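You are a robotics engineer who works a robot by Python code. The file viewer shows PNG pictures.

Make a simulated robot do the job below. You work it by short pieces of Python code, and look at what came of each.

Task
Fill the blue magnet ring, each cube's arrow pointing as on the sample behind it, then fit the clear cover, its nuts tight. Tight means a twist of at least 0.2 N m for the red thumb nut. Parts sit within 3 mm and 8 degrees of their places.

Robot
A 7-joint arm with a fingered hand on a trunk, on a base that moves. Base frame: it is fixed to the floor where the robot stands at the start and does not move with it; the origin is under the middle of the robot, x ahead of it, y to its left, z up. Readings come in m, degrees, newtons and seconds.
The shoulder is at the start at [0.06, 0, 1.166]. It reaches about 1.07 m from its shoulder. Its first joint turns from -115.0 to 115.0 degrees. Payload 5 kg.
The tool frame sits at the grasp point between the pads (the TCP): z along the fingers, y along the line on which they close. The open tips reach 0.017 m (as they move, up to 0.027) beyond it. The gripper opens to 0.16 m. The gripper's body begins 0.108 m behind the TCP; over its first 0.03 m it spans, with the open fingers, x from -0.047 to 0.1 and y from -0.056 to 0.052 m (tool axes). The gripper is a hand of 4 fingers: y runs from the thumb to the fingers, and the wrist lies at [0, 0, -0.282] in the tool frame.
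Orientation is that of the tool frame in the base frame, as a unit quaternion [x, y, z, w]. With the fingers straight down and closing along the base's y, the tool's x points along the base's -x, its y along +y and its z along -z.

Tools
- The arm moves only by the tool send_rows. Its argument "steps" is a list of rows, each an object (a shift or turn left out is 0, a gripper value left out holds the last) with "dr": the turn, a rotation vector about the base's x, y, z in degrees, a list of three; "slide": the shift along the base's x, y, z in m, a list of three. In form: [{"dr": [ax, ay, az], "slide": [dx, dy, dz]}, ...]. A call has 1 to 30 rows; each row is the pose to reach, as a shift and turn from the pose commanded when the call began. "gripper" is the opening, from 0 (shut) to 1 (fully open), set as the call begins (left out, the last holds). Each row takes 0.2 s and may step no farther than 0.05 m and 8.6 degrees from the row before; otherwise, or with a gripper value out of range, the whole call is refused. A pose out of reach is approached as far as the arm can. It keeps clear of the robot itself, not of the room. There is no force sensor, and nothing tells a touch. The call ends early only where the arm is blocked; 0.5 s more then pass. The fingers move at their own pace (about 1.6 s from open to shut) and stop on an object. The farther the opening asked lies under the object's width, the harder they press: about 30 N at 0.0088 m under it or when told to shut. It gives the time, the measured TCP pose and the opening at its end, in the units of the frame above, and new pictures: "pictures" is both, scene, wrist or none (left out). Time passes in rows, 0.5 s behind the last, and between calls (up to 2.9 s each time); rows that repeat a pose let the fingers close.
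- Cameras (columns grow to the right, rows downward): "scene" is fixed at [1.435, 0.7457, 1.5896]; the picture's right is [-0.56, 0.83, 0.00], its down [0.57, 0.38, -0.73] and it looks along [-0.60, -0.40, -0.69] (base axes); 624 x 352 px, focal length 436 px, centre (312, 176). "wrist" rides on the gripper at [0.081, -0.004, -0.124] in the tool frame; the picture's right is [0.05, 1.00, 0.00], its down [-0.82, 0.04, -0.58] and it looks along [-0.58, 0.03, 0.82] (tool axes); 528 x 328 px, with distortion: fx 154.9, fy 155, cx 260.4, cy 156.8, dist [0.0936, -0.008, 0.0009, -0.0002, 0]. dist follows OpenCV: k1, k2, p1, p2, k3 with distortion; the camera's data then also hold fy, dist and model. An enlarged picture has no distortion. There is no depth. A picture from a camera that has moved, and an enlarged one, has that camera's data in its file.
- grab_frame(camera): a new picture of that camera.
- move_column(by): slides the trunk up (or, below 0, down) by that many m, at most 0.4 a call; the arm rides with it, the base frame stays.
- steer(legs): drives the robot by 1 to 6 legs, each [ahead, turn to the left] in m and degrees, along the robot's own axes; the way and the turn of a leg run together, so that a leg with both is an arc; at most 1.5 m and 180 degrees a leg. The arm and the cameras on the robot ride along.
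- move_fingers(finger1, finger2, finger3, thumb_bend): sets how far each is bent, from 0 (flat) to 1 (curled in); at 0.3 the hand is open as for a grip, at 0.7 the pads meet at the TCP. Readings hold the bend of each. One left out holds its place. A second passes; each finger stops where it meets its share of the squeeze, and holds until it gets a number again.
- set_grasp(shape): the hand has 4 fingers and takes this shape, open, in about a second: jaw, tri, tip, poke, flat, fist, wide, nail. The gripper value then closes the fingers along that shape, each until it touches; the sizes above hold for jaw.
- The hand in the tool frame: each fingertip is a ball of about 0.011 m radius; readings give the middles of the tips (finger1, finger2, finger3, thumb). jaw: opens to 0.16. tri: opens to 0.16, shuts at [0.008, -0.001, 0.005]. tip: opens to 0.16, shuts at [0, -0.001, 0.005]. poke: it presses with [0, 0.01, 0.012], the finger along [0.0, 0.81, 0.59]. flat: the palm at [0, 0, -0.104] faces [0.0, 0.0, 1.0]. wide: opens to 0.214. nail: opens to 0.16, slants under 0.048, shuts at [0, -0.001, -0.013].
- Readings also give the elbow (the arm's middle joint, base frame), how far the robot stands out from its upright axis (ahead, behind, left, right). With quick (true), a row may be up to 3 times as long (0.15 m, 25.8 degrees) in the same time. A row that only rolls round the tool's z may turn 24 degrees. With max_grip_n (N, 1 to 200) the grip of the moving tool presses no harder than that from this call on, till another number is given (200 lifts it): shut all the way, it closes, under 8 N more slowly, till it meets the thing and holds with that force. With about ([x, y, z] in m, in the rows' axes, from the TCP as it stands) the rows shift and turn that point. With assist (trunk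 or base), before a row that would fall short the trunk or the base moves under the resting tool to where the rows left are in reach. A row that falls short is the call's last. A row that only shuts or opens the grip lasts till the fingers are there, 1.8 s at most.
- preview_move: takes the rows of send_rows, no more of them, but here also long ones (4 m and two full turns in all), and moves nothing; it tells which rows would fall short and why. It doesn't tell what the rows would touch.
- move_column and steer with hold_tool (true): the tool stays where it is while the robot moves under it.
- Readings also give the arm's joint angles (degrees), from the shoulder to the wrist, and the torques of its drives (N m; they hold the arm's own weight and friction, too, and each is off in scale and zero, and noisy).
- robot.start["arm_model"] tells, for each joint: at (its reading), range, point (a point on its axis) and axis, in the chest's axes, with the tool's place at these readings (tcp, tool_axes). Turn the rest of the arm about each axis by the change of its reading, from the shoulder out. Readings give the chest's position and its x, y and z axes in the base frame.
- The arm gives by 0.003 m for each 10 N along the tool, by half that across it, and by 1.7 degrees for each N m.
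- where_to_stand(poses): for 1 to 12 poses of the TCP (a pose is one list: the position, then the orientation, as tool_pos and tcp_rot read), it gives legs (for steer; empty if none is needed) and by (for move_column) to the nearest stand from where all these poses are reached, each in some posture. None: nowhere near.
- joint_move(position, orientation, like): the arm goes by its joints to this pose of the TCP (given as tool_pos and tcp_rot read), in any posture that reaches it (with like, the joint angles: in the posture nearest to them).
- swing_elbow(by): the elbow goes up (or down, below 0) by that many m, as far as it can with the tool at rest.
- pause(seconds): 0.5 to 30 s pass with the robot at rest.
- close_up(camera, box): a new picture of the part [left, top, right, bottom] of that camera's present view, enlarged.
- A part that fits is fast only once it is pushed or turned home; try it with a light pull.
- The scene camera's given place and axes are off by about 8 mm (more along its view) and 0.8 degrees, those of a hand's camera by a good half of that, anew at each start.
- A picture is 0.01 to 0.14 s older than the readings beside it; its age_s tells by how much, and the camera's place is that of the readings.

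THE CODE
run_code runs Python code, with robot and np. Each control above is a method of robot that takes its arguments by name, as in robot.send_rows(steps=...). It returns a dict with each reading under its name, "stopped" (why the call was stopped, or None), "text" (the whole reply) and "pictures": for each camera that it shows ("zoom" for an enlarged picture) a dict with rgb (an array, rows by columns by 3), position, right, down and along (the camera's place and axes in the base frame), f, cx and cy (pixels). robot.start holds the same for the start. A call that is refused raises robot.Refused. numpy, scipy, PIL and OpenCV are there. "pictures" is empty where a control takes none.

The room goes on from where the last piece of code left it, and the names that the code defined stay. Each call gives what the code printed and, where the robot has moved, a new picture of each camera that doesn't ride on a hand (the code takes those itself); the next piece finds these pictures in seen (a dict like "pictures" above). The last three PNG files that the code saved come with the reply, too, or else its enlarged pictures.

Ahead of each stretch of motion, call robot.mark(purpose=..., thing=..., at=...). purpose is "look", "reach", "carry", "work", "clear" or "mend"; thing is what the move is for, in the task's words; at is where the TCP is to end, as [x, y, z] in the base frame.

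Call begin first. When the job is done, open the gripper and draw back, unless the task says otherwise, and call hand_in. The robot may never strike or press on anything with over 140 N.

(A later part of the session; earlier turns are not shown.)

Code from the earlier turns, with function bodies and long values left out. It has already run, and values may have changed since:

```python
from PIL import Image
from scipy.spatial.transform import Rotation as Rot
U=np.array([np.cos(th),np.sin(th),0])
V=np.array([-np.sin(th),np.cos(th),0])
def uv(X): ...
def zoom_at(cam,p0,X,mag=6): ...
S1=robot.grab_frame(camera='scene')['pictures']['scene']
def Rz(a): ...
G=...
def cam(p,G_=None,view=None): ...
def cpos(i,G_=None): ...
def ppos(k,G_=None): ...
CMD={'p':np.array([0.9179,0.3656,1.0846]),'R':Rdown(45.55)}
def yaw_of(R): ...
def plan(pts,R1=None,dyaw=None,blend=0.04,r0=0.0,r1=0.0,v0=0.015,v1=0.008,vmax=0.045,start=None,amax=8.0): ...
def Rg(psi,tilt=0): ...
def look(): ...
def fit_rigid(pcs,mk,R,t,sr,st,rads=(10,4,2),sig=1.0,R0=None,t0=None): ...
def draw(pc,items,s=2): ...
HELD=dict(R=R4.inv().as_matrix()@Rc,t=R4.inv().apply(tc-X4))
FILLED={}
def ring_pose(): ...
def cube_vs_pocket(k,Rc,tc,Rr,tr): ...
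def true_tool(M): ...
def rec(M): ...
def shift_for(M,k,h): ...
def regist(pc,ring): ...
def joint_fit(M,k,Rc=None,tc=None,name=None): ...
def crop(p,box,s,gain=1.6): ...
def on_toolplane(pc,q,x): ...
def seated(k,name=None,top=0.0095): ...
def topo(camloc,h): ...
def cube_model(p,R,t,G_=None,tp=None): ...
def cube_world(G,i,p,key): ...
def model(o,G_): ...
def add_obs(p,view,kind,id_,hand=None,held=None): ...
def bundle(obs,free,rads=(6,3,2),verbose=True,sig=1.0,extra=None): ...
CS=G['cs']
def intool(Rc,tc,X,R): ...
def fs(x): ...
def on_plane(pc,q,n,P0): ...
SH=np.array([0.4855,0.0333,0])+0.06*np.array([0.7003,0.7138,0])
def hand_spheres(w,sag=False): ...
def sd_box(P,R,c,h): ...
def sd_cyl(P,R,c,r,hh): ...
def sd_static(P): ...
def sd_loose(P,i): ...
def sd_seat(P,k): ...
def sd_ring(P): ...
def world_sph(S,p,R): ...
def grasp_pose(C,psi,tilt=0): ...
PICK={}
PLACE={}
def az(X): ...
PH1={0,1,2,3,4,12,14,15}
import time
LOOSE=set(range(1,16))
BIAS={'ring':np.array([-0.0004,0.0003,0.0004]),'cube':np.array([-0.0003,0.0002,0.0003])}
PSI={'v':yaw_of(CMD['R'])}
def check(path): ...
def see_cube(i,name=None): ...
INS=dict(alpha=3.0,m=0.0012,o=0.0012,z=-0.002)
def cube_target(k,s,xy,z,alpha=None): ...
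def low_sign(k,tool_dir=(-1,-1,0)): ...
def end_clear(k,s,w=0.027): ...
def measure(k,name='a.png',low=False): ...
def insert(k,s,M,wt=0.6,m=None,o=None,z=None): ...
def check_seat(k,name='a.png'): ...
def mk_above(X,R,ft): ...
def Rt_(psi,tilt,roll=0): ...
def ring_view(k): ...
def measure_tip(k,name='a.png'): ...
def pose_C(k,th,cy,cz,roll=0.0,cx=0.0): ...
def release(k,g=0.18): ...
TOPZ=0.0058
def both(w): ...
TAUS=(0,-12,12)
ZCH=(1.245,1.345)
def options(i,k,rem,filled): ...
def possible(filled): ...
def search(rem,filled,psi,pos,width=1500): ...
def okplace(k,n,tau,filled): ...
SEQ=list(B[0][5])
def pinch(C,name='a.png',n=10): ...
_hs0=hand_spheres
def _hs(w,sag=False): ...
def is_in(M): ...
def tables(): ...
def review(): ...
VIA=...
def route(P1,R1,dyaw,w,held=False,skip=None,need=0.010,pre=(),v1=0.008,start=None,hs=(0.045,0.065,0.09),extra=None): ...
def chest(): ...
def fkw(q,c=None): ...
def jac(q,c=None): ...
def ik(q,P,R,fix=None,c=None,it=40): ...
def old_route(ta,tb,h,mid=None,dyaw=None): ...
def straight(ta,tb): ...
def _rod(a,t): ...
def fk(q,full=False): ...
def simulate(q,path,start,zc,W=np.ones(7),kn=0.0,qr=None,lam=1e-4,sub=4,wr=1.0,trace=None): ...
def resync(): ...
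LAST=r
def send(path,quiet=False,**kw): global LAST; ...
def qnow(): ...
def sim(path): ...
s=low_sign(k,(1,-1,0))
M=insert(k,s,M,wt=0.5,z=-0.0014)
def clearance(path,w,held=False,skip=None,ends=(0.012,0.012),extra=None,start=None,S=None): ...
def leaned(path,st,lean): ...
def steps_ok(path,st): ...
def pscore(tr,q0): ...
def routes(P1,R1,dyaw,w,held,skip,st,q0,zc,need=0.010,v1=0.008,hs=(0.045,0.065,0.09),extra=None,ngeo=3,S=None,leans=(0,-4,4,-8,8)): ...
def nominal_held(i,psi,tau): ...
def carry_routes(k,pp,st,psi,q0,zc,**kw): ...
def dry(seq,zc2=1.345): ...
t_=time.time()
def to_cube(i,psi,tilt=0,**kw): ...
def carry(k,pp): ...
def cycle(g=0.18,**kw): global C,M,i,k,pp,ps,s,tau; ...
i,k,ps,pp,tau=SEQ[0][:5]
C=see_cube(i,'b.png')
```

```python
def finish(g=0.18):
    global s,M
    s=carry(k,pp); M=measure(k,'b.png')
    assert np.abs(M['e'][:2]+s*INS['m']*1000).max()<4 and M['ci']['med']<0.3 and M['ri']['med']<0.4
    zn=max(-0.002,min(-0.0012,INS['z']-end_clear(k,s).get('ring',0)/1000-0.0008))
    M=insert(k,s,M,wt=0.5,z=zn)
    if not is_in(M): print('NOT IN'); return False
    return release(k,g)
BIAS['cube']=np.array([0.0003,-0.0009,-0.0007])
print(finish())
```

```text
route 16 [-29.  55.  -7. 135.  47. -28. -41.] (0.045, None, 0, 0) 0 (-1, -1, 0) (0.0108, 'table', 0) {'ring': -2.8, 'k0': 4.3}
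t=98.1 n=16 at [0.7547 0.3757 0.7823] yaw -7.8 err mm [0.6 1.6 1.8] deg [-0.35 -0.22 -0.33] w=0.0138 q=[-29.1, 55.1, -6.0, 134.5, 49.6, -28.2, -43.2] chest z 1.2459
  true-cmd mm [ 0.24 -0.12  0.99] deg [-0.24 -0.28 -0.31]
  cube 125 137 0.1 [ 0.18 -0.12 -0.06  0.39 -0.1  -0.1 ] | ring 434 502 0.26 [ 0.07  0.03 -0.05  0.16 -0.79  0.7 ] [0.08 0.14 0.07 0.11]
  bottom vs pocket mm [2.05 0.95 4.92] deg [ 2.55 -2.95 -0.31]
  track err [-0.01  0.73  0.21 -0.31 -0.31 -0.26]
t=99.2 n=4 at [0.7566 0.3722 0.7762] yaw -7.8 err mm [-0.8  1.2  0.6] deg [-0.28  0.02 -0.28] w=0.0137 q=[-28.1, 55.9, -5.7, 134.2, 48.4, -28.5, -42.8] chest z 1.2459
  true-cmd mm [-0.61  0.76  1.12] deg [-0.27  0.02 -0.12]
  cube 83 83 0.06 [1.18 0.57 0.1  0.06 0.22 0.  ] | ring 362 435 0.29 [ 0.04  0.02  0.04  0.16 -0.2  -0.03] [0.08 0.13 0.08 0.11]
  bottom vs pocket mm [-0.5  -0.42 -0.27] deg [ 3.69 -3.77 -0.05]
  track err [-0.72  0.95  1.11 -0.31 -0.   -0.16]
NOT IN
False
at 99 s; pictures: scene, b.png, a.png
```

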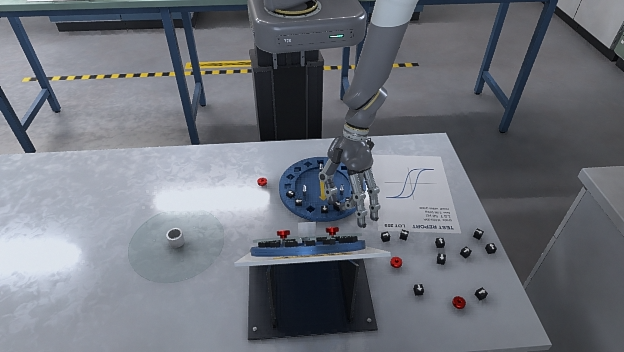

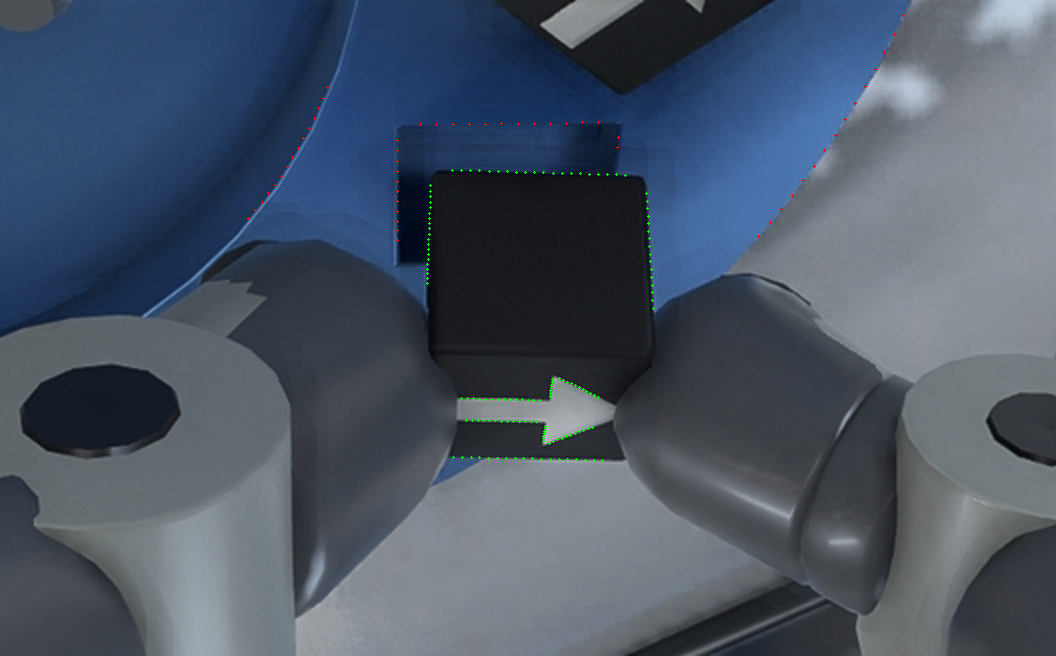

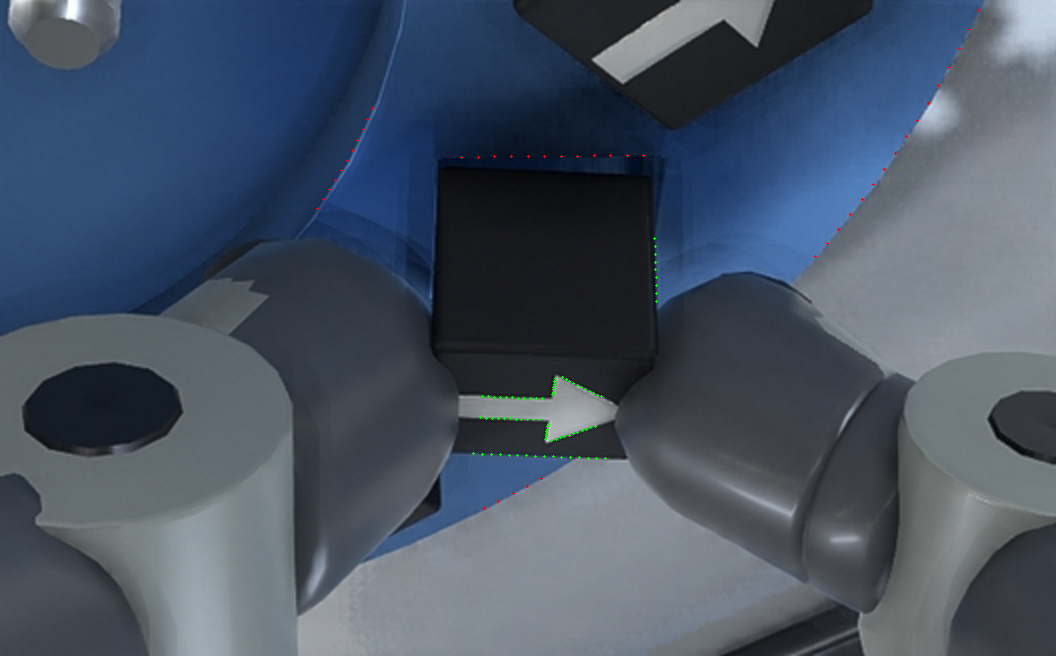

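```python
def settle(k,s,M,alpha=1.0,z=-0.0016,o=0.0008):
    b=0.6*BIAS['ring']+0.4*M['err'][:3]/1000; b[2]=BIAS['ring'][2]
    P,R=cube_target(k,s,s*o,z,alpha); send([(P-b,R)]); return measure(k,low=True)
M=settle(k,s,M)
if is_in(M): print(release(k))
```

```text
t=100.1 n=1 at [0.7558 0.3738 0.7758] yaw -7.6 err mm [-0.6  0.2  0.4] deg [-0.24 -0.03 -0.2 ] w=0.0131 q=[-33.6, 56.9, -8.9, 132.9, 53.5, -25.6, -45.9] chest z 1.2458
  true-cmd mm [-0.47  0.67  0.06] deg [-0.19 -0.05 -0.16]
  cube 83 83 0.1 [ 1.05  1.04  0.14  0.    0.17 -0.01] | ring 359 388 0.3 [ 0.05  0.07 -0.01 -0.04  0.25 -0.56] [0.08 0.14 0.08 0.11]
  bottom vs pocket mm [-0.41 -0.28 -1.17] deg [ 2.02 -1.66 -0.01]
  track err [-0.46  0.44  0.61 -0.24 -0.13 -0.15]
t=101.6 n=1 at [0.7558 0.3738 0.7758] yaw -7.6 err mm [-0.3  0.1  0.5] deg [-0.24 -0.03 -0.2 ] w=0.027 q=[-33.7, 56.9, -8.9, 132.9, 53.4, -25.6, -46.0] chest z 1.2458
  tips [[0.0299, 0.1224, -0.0142], [-0.0001, 0.0252, 0.0069], [-0.0303, 0.124, -0.0135], [0.0005, -0.027, 0.0047]]
  true-cmd mm [-0.29  0.57  0.11] deg [-0.17 -0.03 -0.12]
  seated 1 [ 0.08 -0.12 -7.68] [-0.23 -0.06 -0.6 ] 254 254 0.08
True
at 102 s; pictures: scene, a.png
```

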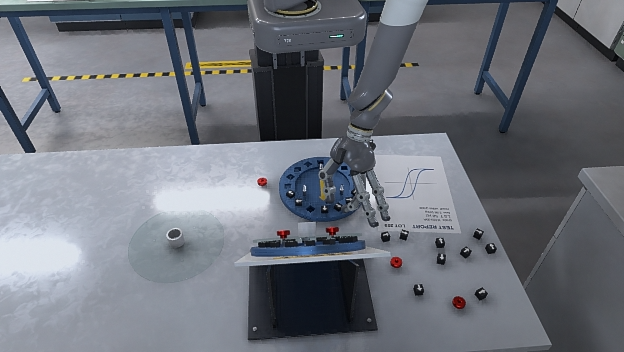

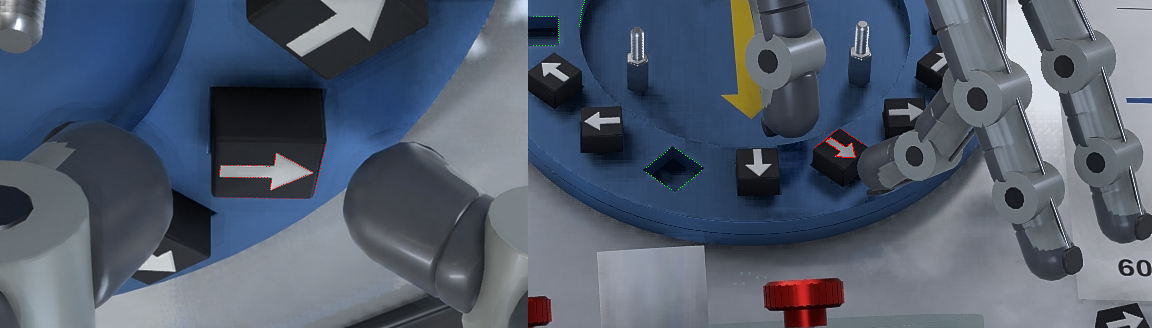

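```python
def insert(k,s,M,wt=0.6,m=None,o=None,z=None):
    m=INS['m'] if m is None else m; o=INS['o'] if o is None else o; z=INS['z'] if z is None else z
    b=BIAS['ring']*(1-wt)+wt*M['err'][:3]/1000; path=[]
    for xy,h,al in ((-m,0.0018,3),(-m,z*0.4,3),((o-m)/2+0.0003,z*0.8,3),(o,z,2.6),(o*0.8,min(z-0.0003,-0.0019),1.3)):
        P,R=cube_target(k,s,s*xy,h,al); path.append((P-b,R))
    robot.mark(purpose='carry',thing='magnet cube into its pocket',at=[float(v) for v in path[-1][0]])
    send(path); return measure(k,low=True)
tables()
print([(round((G['ra']+45*15+90*n+270)%360-270),tau,round(PLACE[15,n,tau][0]*1000,1),{j:round(float(d)*1000,1) for j,d in PLACE[15,n,tau][1].items() if d<0.006}) for n in range(4) for tau in TAUS+(-25,25)])
def options(i,k,rem,filled):
    out=[]; dl=(G['ra']+45*k-G[f'a{i}']+180)%360-180; S_=SH+[0,0,ZCH[k not in PH1]]
    for tau in TAUS:
      for n in range(4):
        st,oth,w=PICK[i,n,tau]
        if np.linalg.norm(w-S_)>0.772 or st<0.009 or any(oth[j]<0.003 for j in rem if j!=i) or not okplace(k,n,tau,filled): continue
        for m in (-720,-360,0):
            ps=G[f'a{i}']%360+90*n+m
            if not -255<ps-az(cpos(i))<42: continue
            for d_ in (dl,dl-360*np.sign(dl)):
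                if (-258 if k==7 else -240)<ps+d_-az(ppos(k))<58 and abs(d_)<200: out.append((tau,ps,ps+d_,min(st,0.012),min(PLACE[k,n,tau][0],0.012)))
    return out
B=search(LOOSE,set(FILLED),PSI['v'],CMD['p'],width=3000)
for b in B[:4]: print(round(b[0]),b[5])
```

```text
[(-9, 0, np.float64(5.2), {0: 1.7, 14: -6.0}), (-9, -12, np.float64(10.5), {0: 1.4, 14: -7.8}), (-9, 12, np.float64(1.9), {0: 0.5, 14: -6.0}), (-9, -25, np.float64(6.8), {0: 1.0, 14: -5.9}), (-9, 25, np.float64(-1.9), {0: -0.5, 14: -6.1}), (81, 0, np.float64(-3.3), {}), (81, -12, np.float64(-2.6), {}), (81, 12, np.float64(-1.6), {2: 5.1, 3: 5.9}), (81, -25, np.float64(-1.2), {}), (81, 25, np.float64(-3.1), {2: 2.3, 3: 1.2}), (-189, 0, np.float64(14.3), {0: -2.0, 12: 1.7, 14: -3.8}), (-189, -12, np.float64(14.3), {0: -2.0, 14: -2.5}), (-189, 12, np.float64(7.9), {0: -2.0, 11: 5.9, 12: -3.8, 14: -3.6}), (-189, -25, np.float64(8.6), {0: -3.4, 14: -2.4}), (-189, 25, np.float64(0.9), {0: -2.0, 11: 1.2, 12: -7.6, 14: -1.7}), (-99, 0, np.float64(4.3), {}), (-99, -12, np.float64(-2.9), {}), (-99, 12, np.float64(9.6), {}), (-99, -25, np.float64(-8.7), {}), (-99, 25, np.float64(15.9), {})]
213 [(13, 15, -52.1, -98.8, 0, 12, 4), (12, 12, -30.6, 36.2, 0, 12, 11), (6, 8, 19.9, 36.2, 0, 12, 12), (10, 7, -19.5, -188.8, 0, 12, 12), (7, 11, -94.7, -8.8, 0, 12, 7), (8, 6, 41.8, 126.2, 0, 12, 12), (4, 9, 101.0, 81.2, 0, 12, 12), (5, 5, 37.6, 81.2, 0, 12, 12), (3, 10, 48.7, 36.2, 0, 12, 12)]
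214 [(13, 15, -52.1, -98.8, 0, 12, 4), (12, 12, -30.6, 36.2, 0, 12, 11), (6, 8, 19.9, 36.2, 0, 12, 12), (10, 7, -19.5, -188.8, 0, 12, 12), (7, 11, -94.7, -8.8, 0, 12, 7), (8, 6, 41.8, 126.2, 0, 12, 12), (4, 9, 101.0, 81.2, 0, 12, 12), (3, 10, 48.7, 36.2, 0, 12, 12), (5, 5, 37.6, 81.2, 0, 12, 12)]
227 [(13, 15, -52.1, -98.8, 0, 12, 4), (12, 12, -30.6, 36.2, 0, 12, 11), (6, 8, 19.9, 36.2, 0, 12, 12), (7, 7, -94.7, -188.8, 0, 12, 12), (8, 6, 41.8, 126.2, 0, 12, 12), (4, 9, 101.0, 81.2, 0, 12, 12), (5, 5, 37.6, 81.2, 0, 12, 12), (3, 10, 48.7, 36.2, 0, 12, 12), (10, 11, -19.5, -8.8, 0, 12, 7)]
238 [(13, 15, -52.1, -98.8, 0, 12, 4), (12, 12, -30.6, 36.2, 0, 12, 11), (6, 8, 19.9, 36.2, 0, 12, 12), (10, 7, -19.5, -188.8, 0, 12, 12), (7, 11, -94.7, -8.8, 0, 12, 7), (5, 6, 37.6, 126.2, -12, 12, 12), (4, 9, 101.0, 81.2, 0, 12, 12), (3, 10, 48.7, 36.2, 0, 12, 12), (8, 5, -138.2, -98.8, 0, 12, 8)]
at 102 s; pictures: none, as the robot has not moved
```

```python
_hs1=_hs
def _hs(w,sag=False):
    S=_hs1(w,sag)
    return S if sag else np.r_[S,[[x,0.125,-0.015,0.0135] for x in (-0.03,0.03)]]
Sr=np.r_[_hs(0.028),_hs(0.014,True)]; So=np.r_[_hs(0.030),_hs0(0.014,True)]
for tau in (0,12,18,24):
    R=Rg(-98.8,tau)*Rot.from_euler('x',-2,degrees=True)*Rot.from_euler('y',2,degrees=True); p=ppos(15)+[0,0,CS-0.002]-R.apply([0,0,TOPZ])
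    P,r_=world_sph(Sr,p,R); d=sd_static(P); print(tau,{k_:round(float((v-r_).min())*1000,1) for k_,v in d.items() if (v-r_).min()<0.015},round(np.linalg.norm(p+R.apply([0,0,-0.282])-SH-[0,0,1.245]),3))
for i in sorted(LOOSE):
    psi=-98.8-((G['ra']+45*15-G[f'a{i}']+180)%360-180); p,R=grasp_pose(cpos(i),psi,22); P,r_=world_sph(So,p,R)
    print(i,round(psi),round(min((v-r_).min() for v in sd_static(P).values())*1000),round(min((sd_loose(P,j)-r_).min() for j in LOOSE if j!=i)*1000,1),round(np.linalg.norm(p+R.apply([0,0,-0.282])-SH-[0,0,1.245]),3))
```

```text
0 {'sring': 1.4, 'sbase': 14.0} 0.39
12 {'sring': 8.1} 0.356
18 {'sring': 10.7} 0.345
24 {'sring': 13.5} 0.339
3 49 10 -2.5 0.647
4 11 41 -11.9 0.623
5 -232 87 1.2 0.701
6 -70 9 -7.4 0.585
7 -5 136 3.5 0.684
8 -228 138 2.7 0.792
10 70 67 8.4 0.787
12 59 5 42.8 0.874
13 -52 -23 63.6 0.659
at 102 s; pictures: none, as the robot has not moved
```

```python
tables()
B=search(LOOSE-{7},set(FILLED)|{15},-98.8,ppos(15),width=3000)
for b in B[:4]: print(round(b[0]),b[5])
p,R=grasp_pose(cpos(7),-4.7,15); P,r_=world_sph(So,p,R); print({j:round(float((sd_loose(P,j)-r_).min())*1000,1) for j in LOOSE if j!=7})
SEQ=[(7,15,-4.7,-98.8,15)]+list(B[0][5]); dry(SEQ)
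```

```text
210 [(12, 12, -30.6, 36.2, 0, 12, 11), (6, 8, 19.9, 36.2, 0, 12, 12), (4, 9, 101.0, 81.2, 0, 12, 12), (10, 11, -19.5, -8.8, 0, 12, 7), (3, 7, -41.3, -188.8, 0, 12, 12), (13, 10, -52.1, 36.2, 0, 12, 12), (8, 6, 41.8, 126.2, 0, 12, 12), (5, 5, 37.6, 81.2, 0, 12, 12)]
214 [(12, 12, -30.6, 36.2, 0, 12, 11), (6, 8, 19.9, 36.2, 0, 12, 12), (10, 7, -19.5, -188.8, 0, 12, 12), (4, 11, -79.0, -8.8, 12, 11, 7), (8, 6, 41.8, 126.2, 0, 12, 12), (13, 9, 37.9, 81.2, -12, 11, 12), (5, 5, 37.6, 81.2, 0, 12, 12), (3, 10, 48.7, 36.2, 0, 12, 12)]
222 [(12, 12, -30.6, 36.2, 0, 12, 11), (6, 8, 19.9, 36.2, 0, 12, 12), (4, 9, 101.0, 81.2, 0, 12, 12), (3, 7, -41.3, -188.8, 0, 12, 12), (13, 10, -52.1, 36.2, 0, 12, 12), (8, 6, 41.8, 126.2, 0, 12, 12), (5, 5, 37.6, 81.2, 0, 12, 12), (10, 11, -19.5, -8.8, 0, 12, 7)]
231 [(12, 12, -30.6, 36.2, 0, 12, 11), (6, 8, 19.9, 36.2, 0, 12, 12), (10, 7, -19.5, -188.8, 0, 12, 12), (8, 6, 41.8, 126.2, 0, 12, 12), (4, 9, 101.0, 81.2, 0, 12, 12), (3, 10, 48.7, 36.2, 0, 12, 12), (5, 11, 37.6, -8.8, 0, 12, 7), (13, 5, 37.9, -98.8, -12, 11, 7)]
{3: 158.9, 4: 111.6, 5: 54.4, 6: 92.8, 8: 4.5, 10: 46.0, 12: 98.1, 13: 168.5}
7 pick 14 [-36.  72. -12.  73.  27.  50. -52.] (0.045, (np.float64(0.86), np.float64(-0.08)), 0, 0) 8 (0.0127, 'ring', 0) 0
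   15 place 17 [ 38.  58.  27. 138.  41. -32.   6.] (0.045, (np.float64(0.84), np.float64(-0.02)), 0, 0) -8 (1, -1, 0) (0.0135, 'snuts', 13) {'sring': 7.1, 'k0': 4.9} 0
12 pick 17 [-32.  87. -25.  41.  13.  64. -18.] (0.065, (np.float64(0.82), np.float64(-0.08)), 0, 0) 4 (0.0126, 'sring', 6) 0
   12 place 18 [ 24.  52.   4. 143.  -4. -20. -89.] (0.045, None, 0, 0) 0 (1, -1, 0) (0.0135, 'stud2', 13) {} 0
 trunk up [ 24.  71.   2. 132.  -1. -29. -88.]
6 pick 15 [-29.  82. -11.  69.  16.  35. -67.] (0.045, None, 0, 0) 0 (0.0167, 'ring', 0) 0
   8 place 15 [  3.  77.   5. 142.  14. -50. -70.] (0.045, None, 0, 0) 0 (1, -1, 0) (0.0147, 'table', 0) {} 0
4 pick 14 [ -14.   74.    7.   90.  -23.   20. -118.] (0.045, (np.float64(0.82), np.float64(-0.08)), 0, 0) 0 (0.0137, 'ring', 0) 0
   9 place 13 [   0.   75.   -4.  140.   -7.  -41. -103.] (0.045, None, 0, 0) 0 (1, -1, 0) (0.0138, 'stud1', 9) {'k8': 3.3} 0
10 pick 18 [-41.  85. -21.  63.  26.  41. -27.] (0.045, (np.float64(0.9), np.float64(0.01)), 0, 0) 4 (0.0116, 'k8', 0) 0
   11 place 17 [ 20.  73.   3. 138.  11. -42. -45.] (0.045, (np.float64(0.88), np.float64(-0.03)), 0, 0) 0 (1, -1, 0) (0.014, 'table', 0) {'stud2': 6.3} 0
3 pick 13 [-25.  73. -10.  97.  43.  14. -30.] (0.045, None, 0, 0) 0 (0.0122, 'plate', 7) 0
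   7 place 23 [-56.  77. -21. 136. 133.  36.  37.] (0.045, (np.float64(0.84), np.float64(-0.02)), 0, 0) -4 (-1, -1, 0) (0.0129, 'nut1', 0) {'k8': 3.3} 0
13 pick 22 [-24.  87. -18.  59.  18.  43.  -4.] (0.045, (np.float64(0.9), np.float64(0.01)), 0, 0) 0 (0.0113, 'k8', 0) 0
   10 place 17 [  8.  72.  -4. 137. -11. -32. -65.] (0.045, None, 0, 0) 0 (-1, -1, 0) (0.0146, 'table', 0) {'k9': 3.3, 'k11': 4.6, 'k7': 4.4} 0
8 pick 18 [-32.  89.   2.  50. -12.  47. -66.] (0.045, (np.float64(0.84), np.float64(-0.02)), 0, 0) 0 (0.0109, 'k9', 0) 0
   6 place 17 [ -30.   71.   -9.  133.  -26.  -29. -105.] (0.045, None, 0, 0) 0 (1, -1, 0) (0.0138, 'table', 0) {'k7': 7.0} 0
5 pick 16 [-24.  78.   2.  77.  -7.  27. -64.] (0.045, None, 0, 0) 0 (0.0141, 'ring', 0) 0
   5 place 12 [-22.  69.  -2. 131. -14. -27. -79.] (0.045, None, 0, 0) 0 (1, -1, 0) (0.0148, 'table', 0) {'k4': 7.4} 0
at 102 s; pictures: none, as the robot has not moved
```

```python
BIAS['cube']=np.array([0.0003,-0.0007,-0.0004]); print(cycle())
```

```text
cube 7 -> pocket 15
  route 14 [-36.  72. -12.  73.  27.  50. -52.] (0.045, None, 0, 0) 8 (0.0127, 'ring', 0)
t=105.0 n=14 at [0.6326 0.7077 0.764 ] yaw -5.2 err mm [-1.2 -0.4  0.7] deg [-0.12 -0.06 -0.32] w=0.0271 q=[-35.8, 71.9, -11.5, 73.1, 26.9, 50.0, -51.7] chest z 1.2452
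  true-cmd mm [-2.72 -0.51 -0.08] deg [-0.33 -0.07 -0.33]
  cube 7 in tool (array([-1.71, -0.67,  5.63]), array([  0.22, -14.91,   0.39])) 208 208 0.14 vs map [ 0.02 -1.37 -0.46  0.02]
t=106.3 n=1 at [0.6326 0.7077 0.764 ] yaw -5.2 err mm [-1.2 -0.3  0.7] deg [-0.12 -0.06 -0.32] w=0.0127 q=[-35.9, 71.9, -11.5, 73.1, 27.0, 49.9, -51.7] chest z 1.2452
  tips [[0.0295, 0.1158, -0.0076], [0.0, 0.0171, 0.006], [-0.0298, 0.1143, -0.0062], [0.0008, -0.0191, 0.0045]]
  true-cmd mm [-2.8  -0.36 -0.08] deg [-0.31 -0.07 -0.33]
  held (array([-1.98, -0.62,  5.36]), array([  0.86, -14.62,   0.07])) 134 134 0.14 [ 0.62  0.24 -0.4   0.33  0.02  0.2 ]
  route 17 [ 48.  62.  32. 139.  34. -35.   5.] (0.045, (np.float64(0.84), np.float64(-0.02)), 0, 0) -8 (-1, -1, 0) (0.0137, 'snuts', 13) {'ring': -0.4, 'k0': 6.2}
t=110.4 n=17 at [0.8005 0.3173 0.7841] yaw -99.4 err mm [-0.9  0.1  1.6] deg [0.1  0.44 0.24] w=0.0128 q=[47.3, 61.5, 30.5, 138.9, 32.5, -33.6, 6.7] chest z 1.2458
  true-cmd mm [-0.78  1.49  0.55] deg [0.1  0.46 0.25]
  cube 122 133 0.13 [ 0.19  0.76  0.16  0.16 -0.06 -0.24] | ring 338 367 0.25 [-0.04 -0.03 -0.06 -1.23  1.43 -0.32] [0.08 0.07 0.06 0.14]
  bottom vs pocket mm [1.53 1.62 5.38] deg [ 3.14 -1.71  0.43]
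  track err [0.44 0.14 0.84 0.13 0.49 0.31]
t=111.7 n=5 at [0.798  0.3158 0.7767] yaw -99.5 err mm [-0.1  0.1  0.6] deg [0.08 0.18 0.03] w=0.013 q=[44.9, 61.7, 29.2, 137.7, 34.5, -32.5, 6.3] chest z 1.2459
  true-cmd mm [-0.13  0.85  0.51] deg [ 0.14  0.17 -0.1 ]
  cube 96 102 0.19 [ 1.91 -1.34 -0.11  0.26  0.03  0.01] | ring 342 373 0.24 [-0.01  0.02 -0.01 -0.83  1.17  0.59] [0.07 0.06 0.05 0.13]
  bottom vs pocket mm [-0.1  -0.66 -2.81] deg [ 3.52 -2.16 -0.21]
  track err [ 0.68 -0.32 -0.04  0.15  0.15 -0.1 ]
t=113.2 n=1 at [0.798  0.3158 0.7767] yaw -99.5 err mm [ 0.1 -0.7  0.5] deg [-0.01  0.11  0.02] w=0.0277 q=[44.8, 61.7, 29.1, 137.7, 34.6, -32.4, 6.2] chest z 1.2459
  tips [[0.0298, 0.124, -0.0129], [0.0002, 0.0245, 0.0077], [-0.0298, 0.1242, -0.014], [0.0002, -0.0268, 0.004]]
  true-cmd mm [-0.53  0.04  0.37] deg [-0.07  0.22 -0.08]
  seated 15 [ 0.34  0.05 -7.52] [0.73 0.1  0.09] 232 233 0.16
True
at 113 s; pictures: scene, b.png, a.png
```

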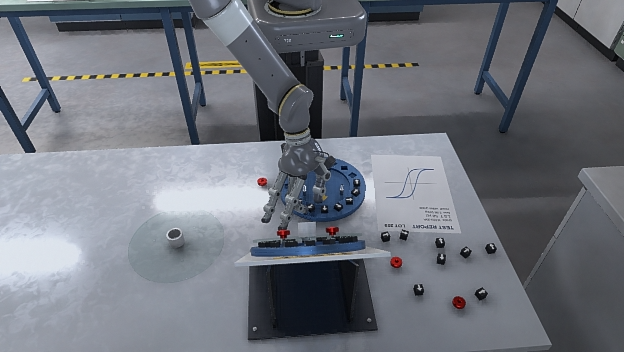

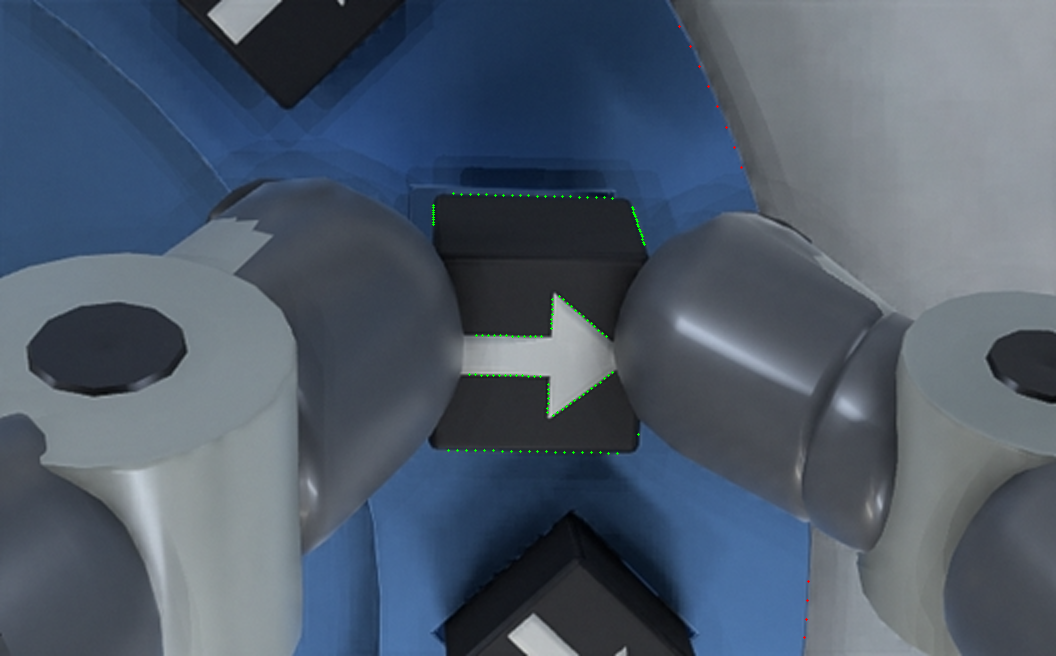

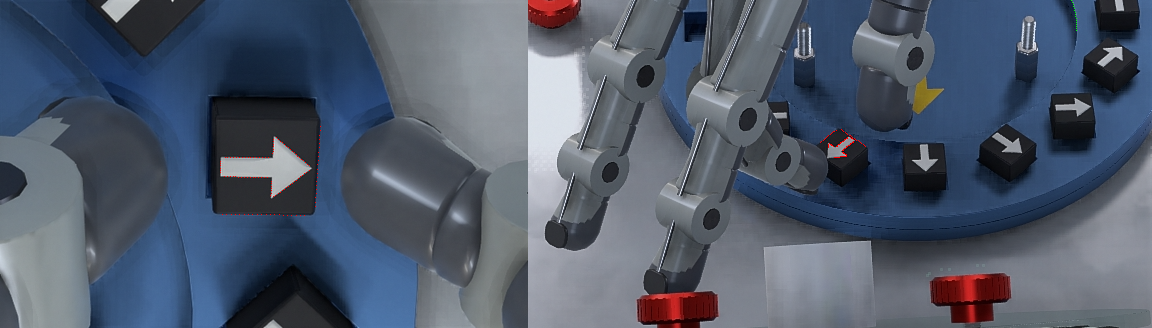

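```python
print(cycle())
```

```text
cube 12 -> pocket 12
  route 17 [-31.  86. -22.  41.   9.  63. -17.] (0.065, (np.float64(0.82), np.float64(-0.08)), 0, 0) 4 (0.0113, 'sring', 6)
t=117.3 n=17 at [0.7949 0.7673 0.7642] yaw -30.6 err mm [0.1 0.4 0.1] deg [-0.33  0.04  0.06] w=0.0281 q=[-30.6, 86.1, -20.0, 40.5, 6.8, 63.6, -15.9] chest z 1.2458
  true-cmd mm [-1.34  0.36 -0.76] deg [-0.28 -0.01 -0.08]
  cube 12 in tool (array([ 0.08, -0.82,  5.57]), array([ 0.24,  0.17, -0.03])) 208 208 0.09 vs map [-0.1  -1.52  0.34 -0.23]
t=118.8 n=1 at [0.7949 0.7673 0.7642] yaw -30.6 err mm [0.1 0.6 0.5] deg [-0.19  0.12  0.06] w=0.014 q=[-30.6, 86.0, -20.0, 40.7, 6.9, 63.4, -15.9] chest z 1.2458
  tips [[0.0302, 0.11, -0.003], [0.0001, 0.0151, 0.0061], [-0.0299, 0.1121, -0.0043], [-0.0006, -0.0202, 0.0037]]
  true-cmd mm [-1.32  0.47 -0.41] deg [-0.19 -0.01 -0.07]
  held (array([-0.12, -1.97,  5.76]), array([ 2.28,  0.22, -0.15])) 160 161 0.13 [ 1.78 -1.   -0.12 -0.41 -1.09 -0.23]
  route 18 [ 18.  51.   1. 140. -10.  -9. -84.] (0.045, None, 0, 0) 0 (-1, -1, 0) (0.0134, 'stud2', 14) {'ring': 1.2}
t=122.8 n=18 at [0.762  0.2193 0.7842] yaw 36.3 err mm [-1.5 -1.3  0.3] deg [-0.44 -0.19 -0.18] w=0.014 q=[16.3, 50.9, 0.1, 140.2, -11.1, -9.5, -81.2] chest z 1.2451
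  true-cmd mm [-2.54  0.1  -1.31] deg [-0.43 -0.14 -0.07]
  cube 136 159 0.23 [ 0.48  0.15 -0.04  0.24  0.12 -0.14] | ring 535 547 0.19 [-0.07  0.    0.05 -0.27  0.37 -0.76] [0.04 0.06 0.04 0.12]
  bottom vs pocket mm [ 3.21 -2.45  4.03] deg [-3.1  -2.92 -0.15]
  track err [-2.33 -0.35 -0.64 -0.36 -0.15 -0.12]
t=124.3 n=5 at [0.7655 0.219  0.7774] yaw 36.3 err mm [-1.2 -0.6  1.9] deg [-0.14 -0.39 -0.23] w=0.0114 q=[11.5, 51.8, -2.7, 140.7, -7.7, -13.5, -79.6] chest z 1.2451
  true-cmd mm [-1.74 -0.31  2.02] deg [-0.22 -0.42 -0.16]
  cube 6 24 0.4 [ 0.08  0.46  0.1   1.34 -0.35  0.02] | ring 485 502 0.21 [-0.05 -0.   -0.03  0.08 -1.19  0.2 ] [0.04 0.06 0.04 0.16]
  bottom vs pocket mm [-2.12  1.02 -0.3 ] deg [-1.25 -1.39 -0.03]
  track err [-1.78  0.89  1.74 -0.17 -0.42 -0.13]
NOT IN
False
at 124 s; pictures: scene, b.png, a.png
```

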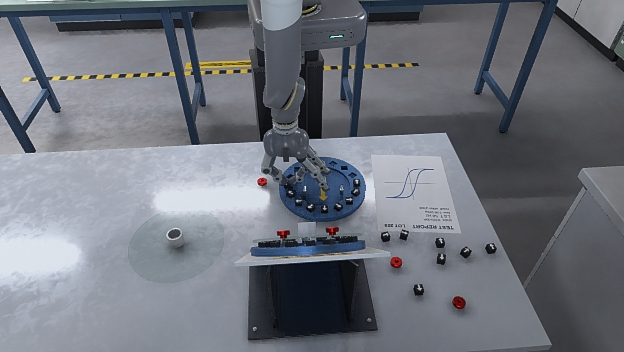

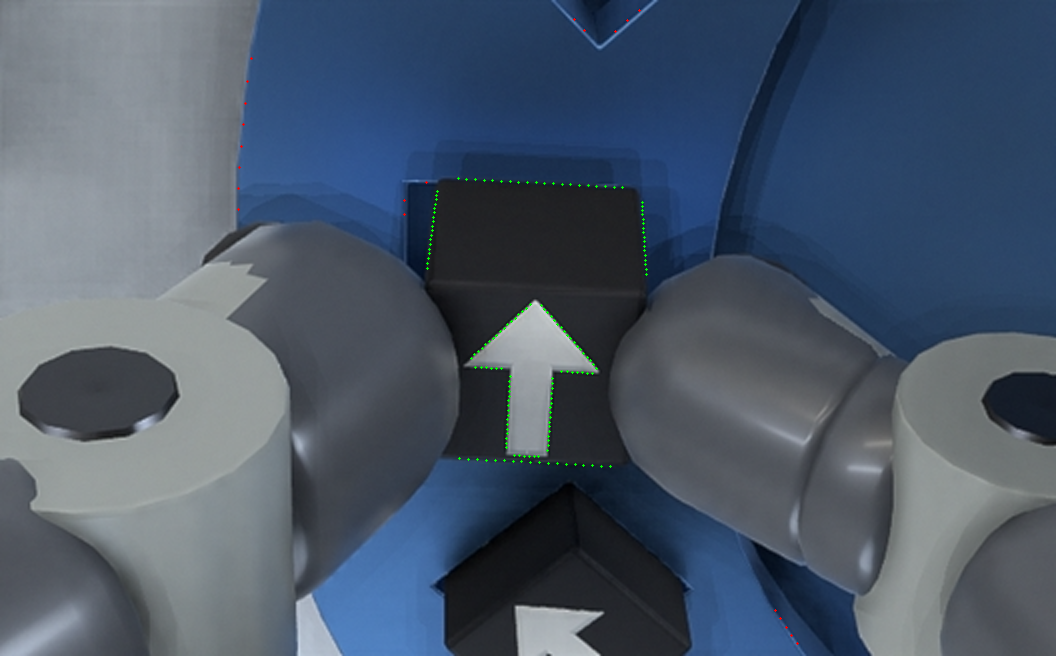

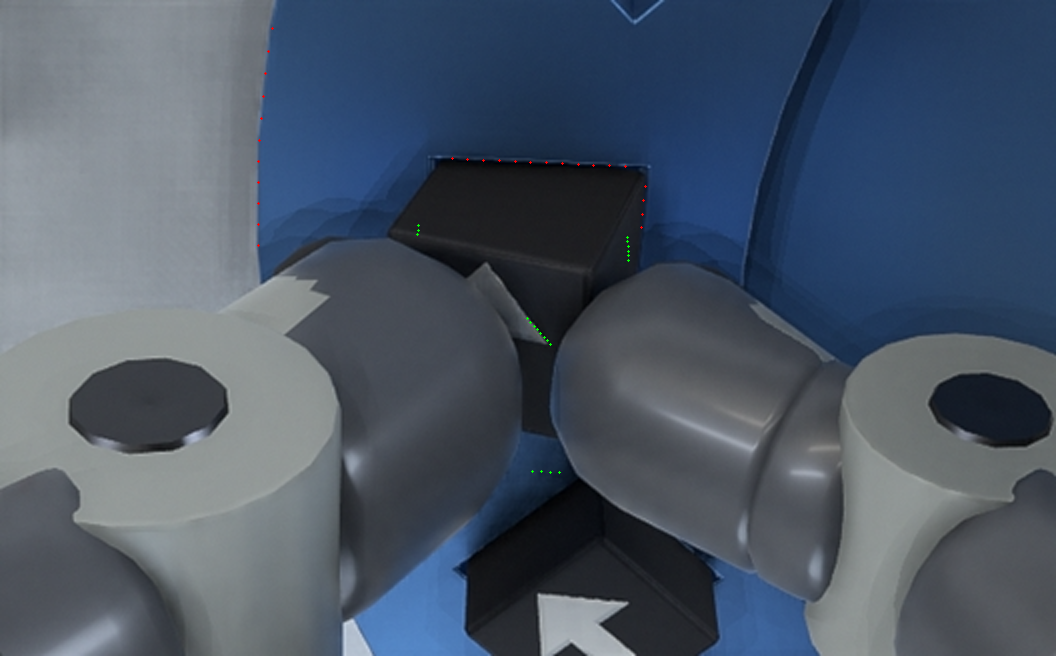

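```python
print(LAST['fingertips'],LAST['width'],s)
W,X,R=look(); ft=LAST['fingertips']; Xt,Rt=true_tool(M); Rp=Rz(G['ra']+45*k)
z=zoom_at('wrist',cam(W),ppos(k)+[0,0,0.006],6); pw=regist(cam(z),M['ring']); zh=zoom_at('scene',cam(S1),ppos(k),6); ps_=cam(zh)
Image.fromarray(crop(zh,(232,96,392,216),7,2.2)).save('b.png')
ft2=np.array(ft); ft2[1,1]=0.0125; ft2[3,1]=-0.0145
mk=mk_above(Xt,Rt,ft2); best=None
for th_ in (12,18,24,30):
    Rc=Rp@Rot.from_euler('x',-th_,degrees=True).as_matrix(); tc=ppos(k)+Rp@[0,0.005,0.0135]
    Rc,tc,inf=fit_rigid([pw,ps_],mk,Rc,tc,[8]*3,[0.003]*3,rads=(20,10,4,2)); print(th_,inf['n'],inf['of'],inf['med'],cube_vs_pocket(k,Rc,tc,*ring_pose()))
    if best is None or inf['n']/inf['of']-inf['med']>best[0]: best=(inf['n']/inf['of']-inf['med'],Rc,tc)
TIP=best[1:]
Image.fromarray(np.hstack([draw(pw,[(mk,*TIP)],2)[:,200:900],draw(ps_,[(mk,*TIP)],2)[24:680,300:950]])).save('a.png')
```

```text
[[0.0297, 0.1066, -0.0007], [0.0004, 0.0109, 0.0042], [-0.0296, 0.1, 0.0034], [-0.0003, -0.0138, 0.0018]] 0.0114 [-1.  1.]
  true-cmd mm [-1.74 -0.31  2.02] deg [-0.22 -0.42 -0.16]
12 17 17 0.08 (array([-0.31, -0.87, -3.41]), array([-16.32,  -1.08,  -0.38]))
18 16 16 0.05 (array([-0.16, -1.  , -3.37]), array([-16.96,  -1.82,  -0.3 ]))
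24 17 17 0.06 (array([ 0.  , -1.14, -3.32]), array([-17.69,  -2.57,  -0.13]))
30 17 17 0.1 (array([ 0.13, -1.27, -3.28]), array([-18.37,  -3.24,   0.09]))
at 124 s; pictures: b.png, a.png
```

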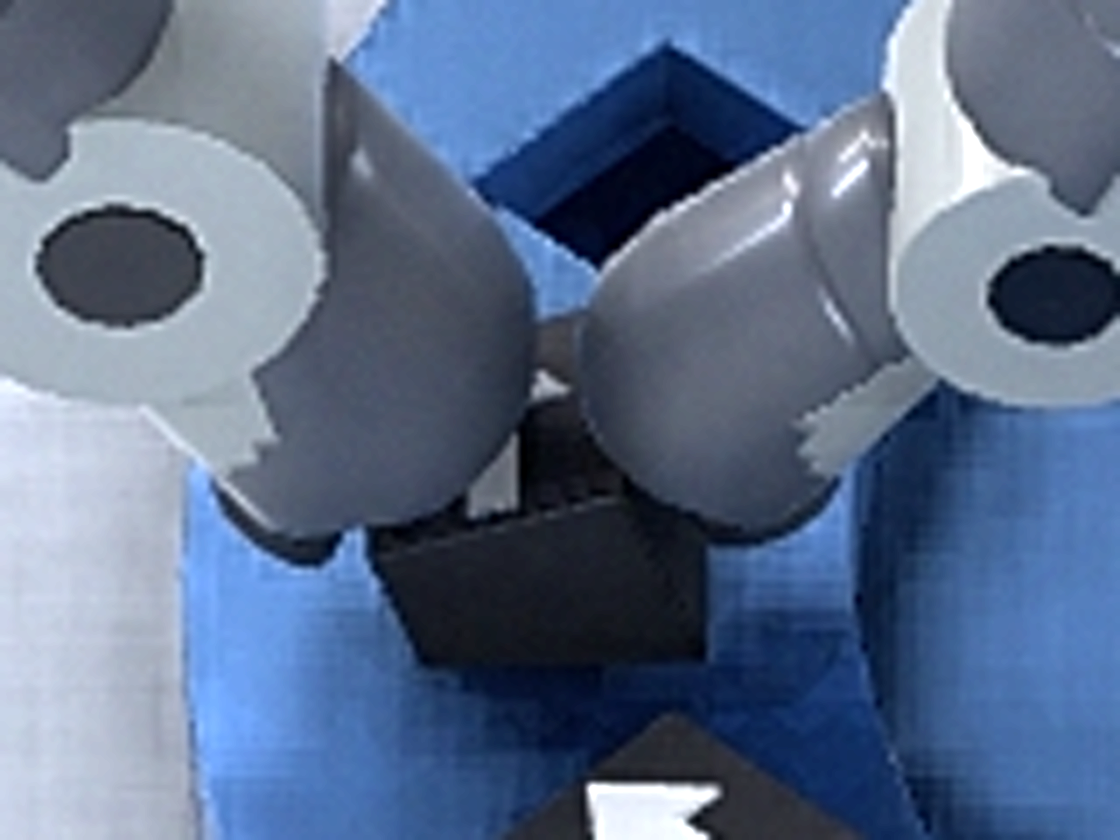

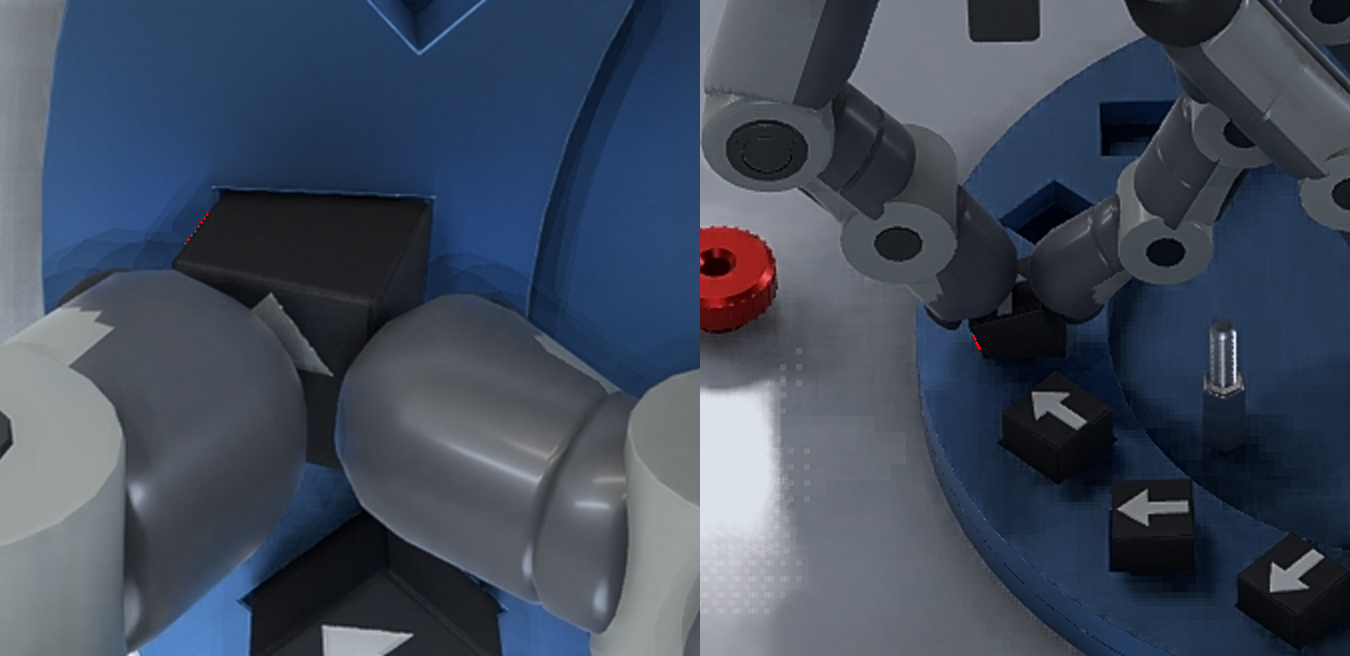

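```python
print('tips in pocket frame',[np.round(Rp.T@(Xt+Rt.apply(ft[j])-ppos(k))*1000,1) for j in (1,3)])
d=Rp@np.array([0.0008,-0.005,0]); p0=CMD['p'].copy()
robot.mark(purpose='mend',thing='cube leaning in its pocket',at=[float(v) for v in p0+d])
r=send([(p0+d*t+[0,0,0.0003],CMD['R']) for t in (0.35,0.7,1.0)]); print(r['fingertips'])
W,X,R=look(); z=zoom_at('wrist',cam(W),ppos(k)+[0,0,0.006],6); zh=zoom_at('scene',cam(S1),ppos(k),6)
Image.fromarray(np.hstack([crop(z,(130,40,400,280),3,1.6),crop(zh,(252,116,372,236),6,2.2)])).save('a.png')
```

```text
tips in pocket frame [array([ -0.9, -12.6,  19.3]), array([-1.7, 12.1, 21.6])]
t=125.2 n=3 at [0.7619 0.2226 0.7777] yaw 36.3 err mm [ 1.3 -1.   2.9] deg [-0.21 -0.53 -0.23] w=0.0088 q=[10.5, 51.6, -2.8, 141.0, -7.0, -13.6, -79.1] chest z 1.245
[[0.0298, 0.1115, -0.0023], [-0.0003, 0.0073, 0.0031], [-0.0301, 0.1108, -0.0043], [0.0005, -0.0154, 0.0033]]
  true-cmd mm [-0.48 -1.4   3.11] deg [-0.31 -0.58 -0.29]
at 125 s; pictures: scene, a.png
```

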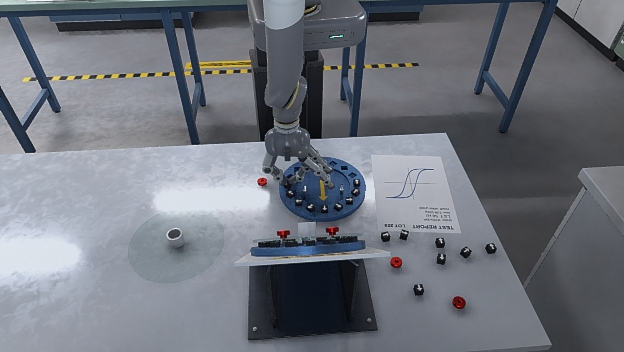

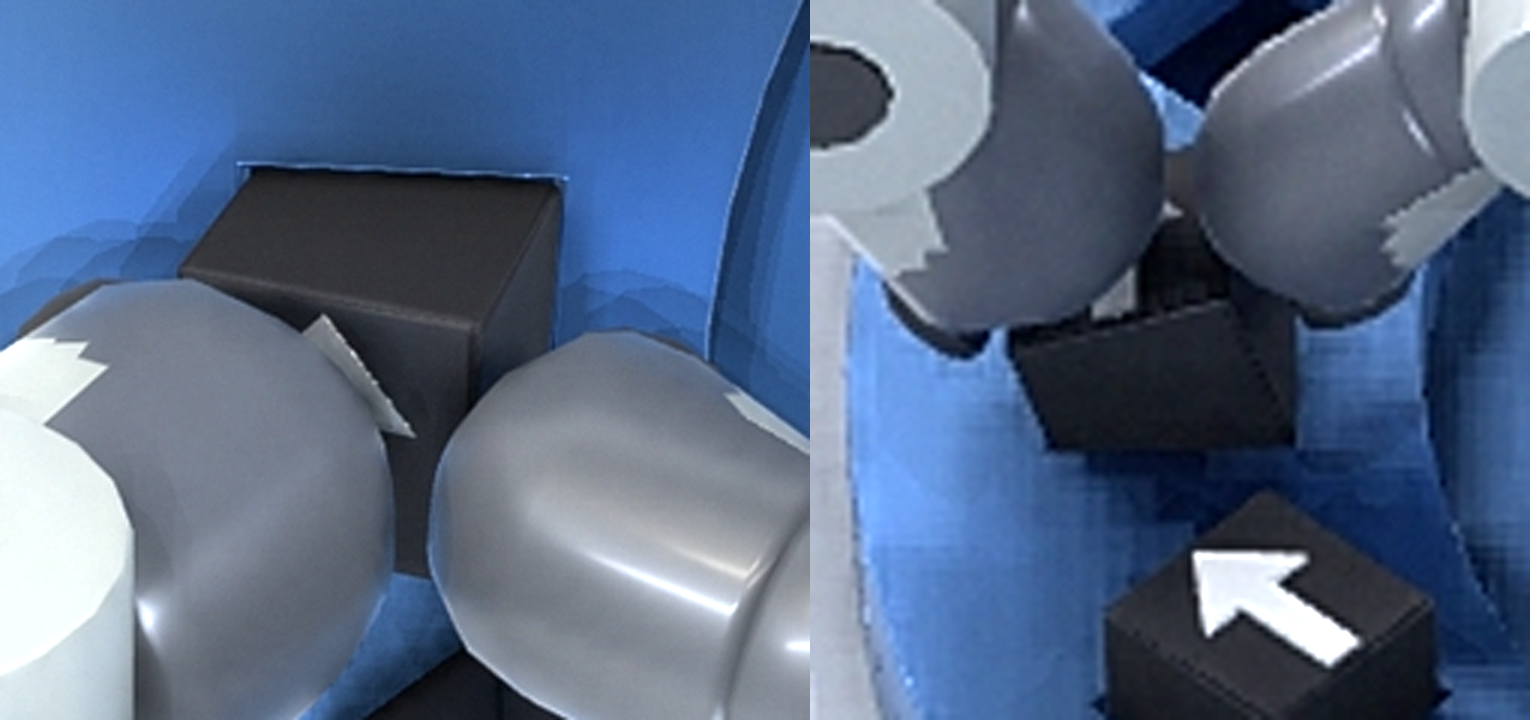

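```python
r=send([(CMD['p'],CMD['R'])],gripper=0.25,max_grip_n=200); print(r['fingertips'])
def fit_tipped(k,inits,name='a.png'):
    global TIP
    M=ring_view(k); Xt,Rt=true_tool(M); ft=LAST['fingertips']; Rp=Rz(G['ra']+45*k)
    z=zoom_at('wrist',cam(M['W']),ppos(k)+[0,0,0.006],6); pw=regist(cam(z),M['ring']); ps_=cam(zoom_at('scene',cam(S1),ppos(k),6)); mk=mk_above(Xt,Rt,ft); best=None
    for Rc,tc in inits:
        Rc,tc,inf=fit_rigid([pw,ps_],mk,Rc,tc,[8]*3,[0.003]*3,rads=(20,10,4,2)); print('  ',inf['n'],inf['of'],inf['med'],cube_vs_pocket(k,Rc,tc,*ring_pose()))
        if best is None or inf['n']/inf['of']-inf['med']>best[0]: best=(inf['n']/inf['of']-inf['med'],Rc,tc)
    TIP=best[1:]; Rc,tc=TIP; h=CS/2
    print({nm:np.round(Rp.T@(tc+Rc@v-ppos(k))*1000,1) for nm,v in dict(A=[0,h,-CS],B=[0,-h,-CS],C=[0,-h,0],D=[0,h,0]).items()})
    print('tips',[np.round(Rp.T@(Xt+Rt.apply(ft[j])-ppos(k))*1000,1) for j in (1,3)])
    Image.fromarray(np.clip(np.hstack([draw(pw,[(mk,*TIP)],2)[:,130:930],draw(ps_,[(mk,*TIP)],2)[24:680,300:950]])*1.5,0,255).astype(np.uint8)).save(name)
    M['Xt'],M['Rt']=Xt,Rt; return M
def inits_y(k): 
    Rp=Rz(G['ra']+45*k); return [(Rp@Rot.from_euler('x',-a,degrees=True).as_matrix(),ppos(k)+Rp@[0,y,z]) for a,y,z in ((0,0,0.0102),(17,0.0043,0.0138),(37,0.0058,0.0116))]
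M=fit_tipped(k,inits_y(k))
```

```text
t=126.4 n=1 at [0.7619 0.2226 0.7777] yaw 36.3 err mm [-0.2 -1.1  1.4] deg [-0.18 -0.28 -0.23] w=0.0396 q=[10.8, 51.9, -2.5, 140.8, -7.2, -13.7, -79.1] chest z 1.245
[[0.0301, 0.1237, -0.0143], [-0.0002, 0.0299, 0.007], [-0.029, 0.1249, -0.0153], [0.0003, -0.0328, 0.0038]]
  true-cmd mm [-1.08 -0.36  0.26] deg [-0.19 -0.24 -0.23]
  ring {'n': 543, 'of': 561, 'med': 0.19, 'sd': array([0.09, 0.07, 0.04, 0.06, 0.04, 0.13]), 'x': array([-0.09,  0.07, -0.06,  0.37, -0.86, -0.81])}
  track err [-1.41  0.52  1.02 -0.1  -0.31 -0.17]
   103 351 0.57 (array([-4.67,  0.4 , -0.91]), array([-6.37, 24.07, -8.21]))
   309 309 0.09 (array([-0.06, -1.11, -3.69]), array([-16.31,  -1.2 ,   0.02]))
   309 309 0.09 (array([-0.06, -1.11, -3.69]), array([-16.33,  -1.21,   0.02]))
{'A': array([-0. ,  7.5, -6.2]), 'B': array([-0.1, -9.7, -1.2]), 'C': array([-0.5, -4.7, 16. ]), 'D': array([-0.4, 12.5, 10.9])}
tips [array([ -0.7, -36.1,  16.2]), array([-0.3, 26.6, 19.1])]
at 126 s; pictures: scene, a.png
```

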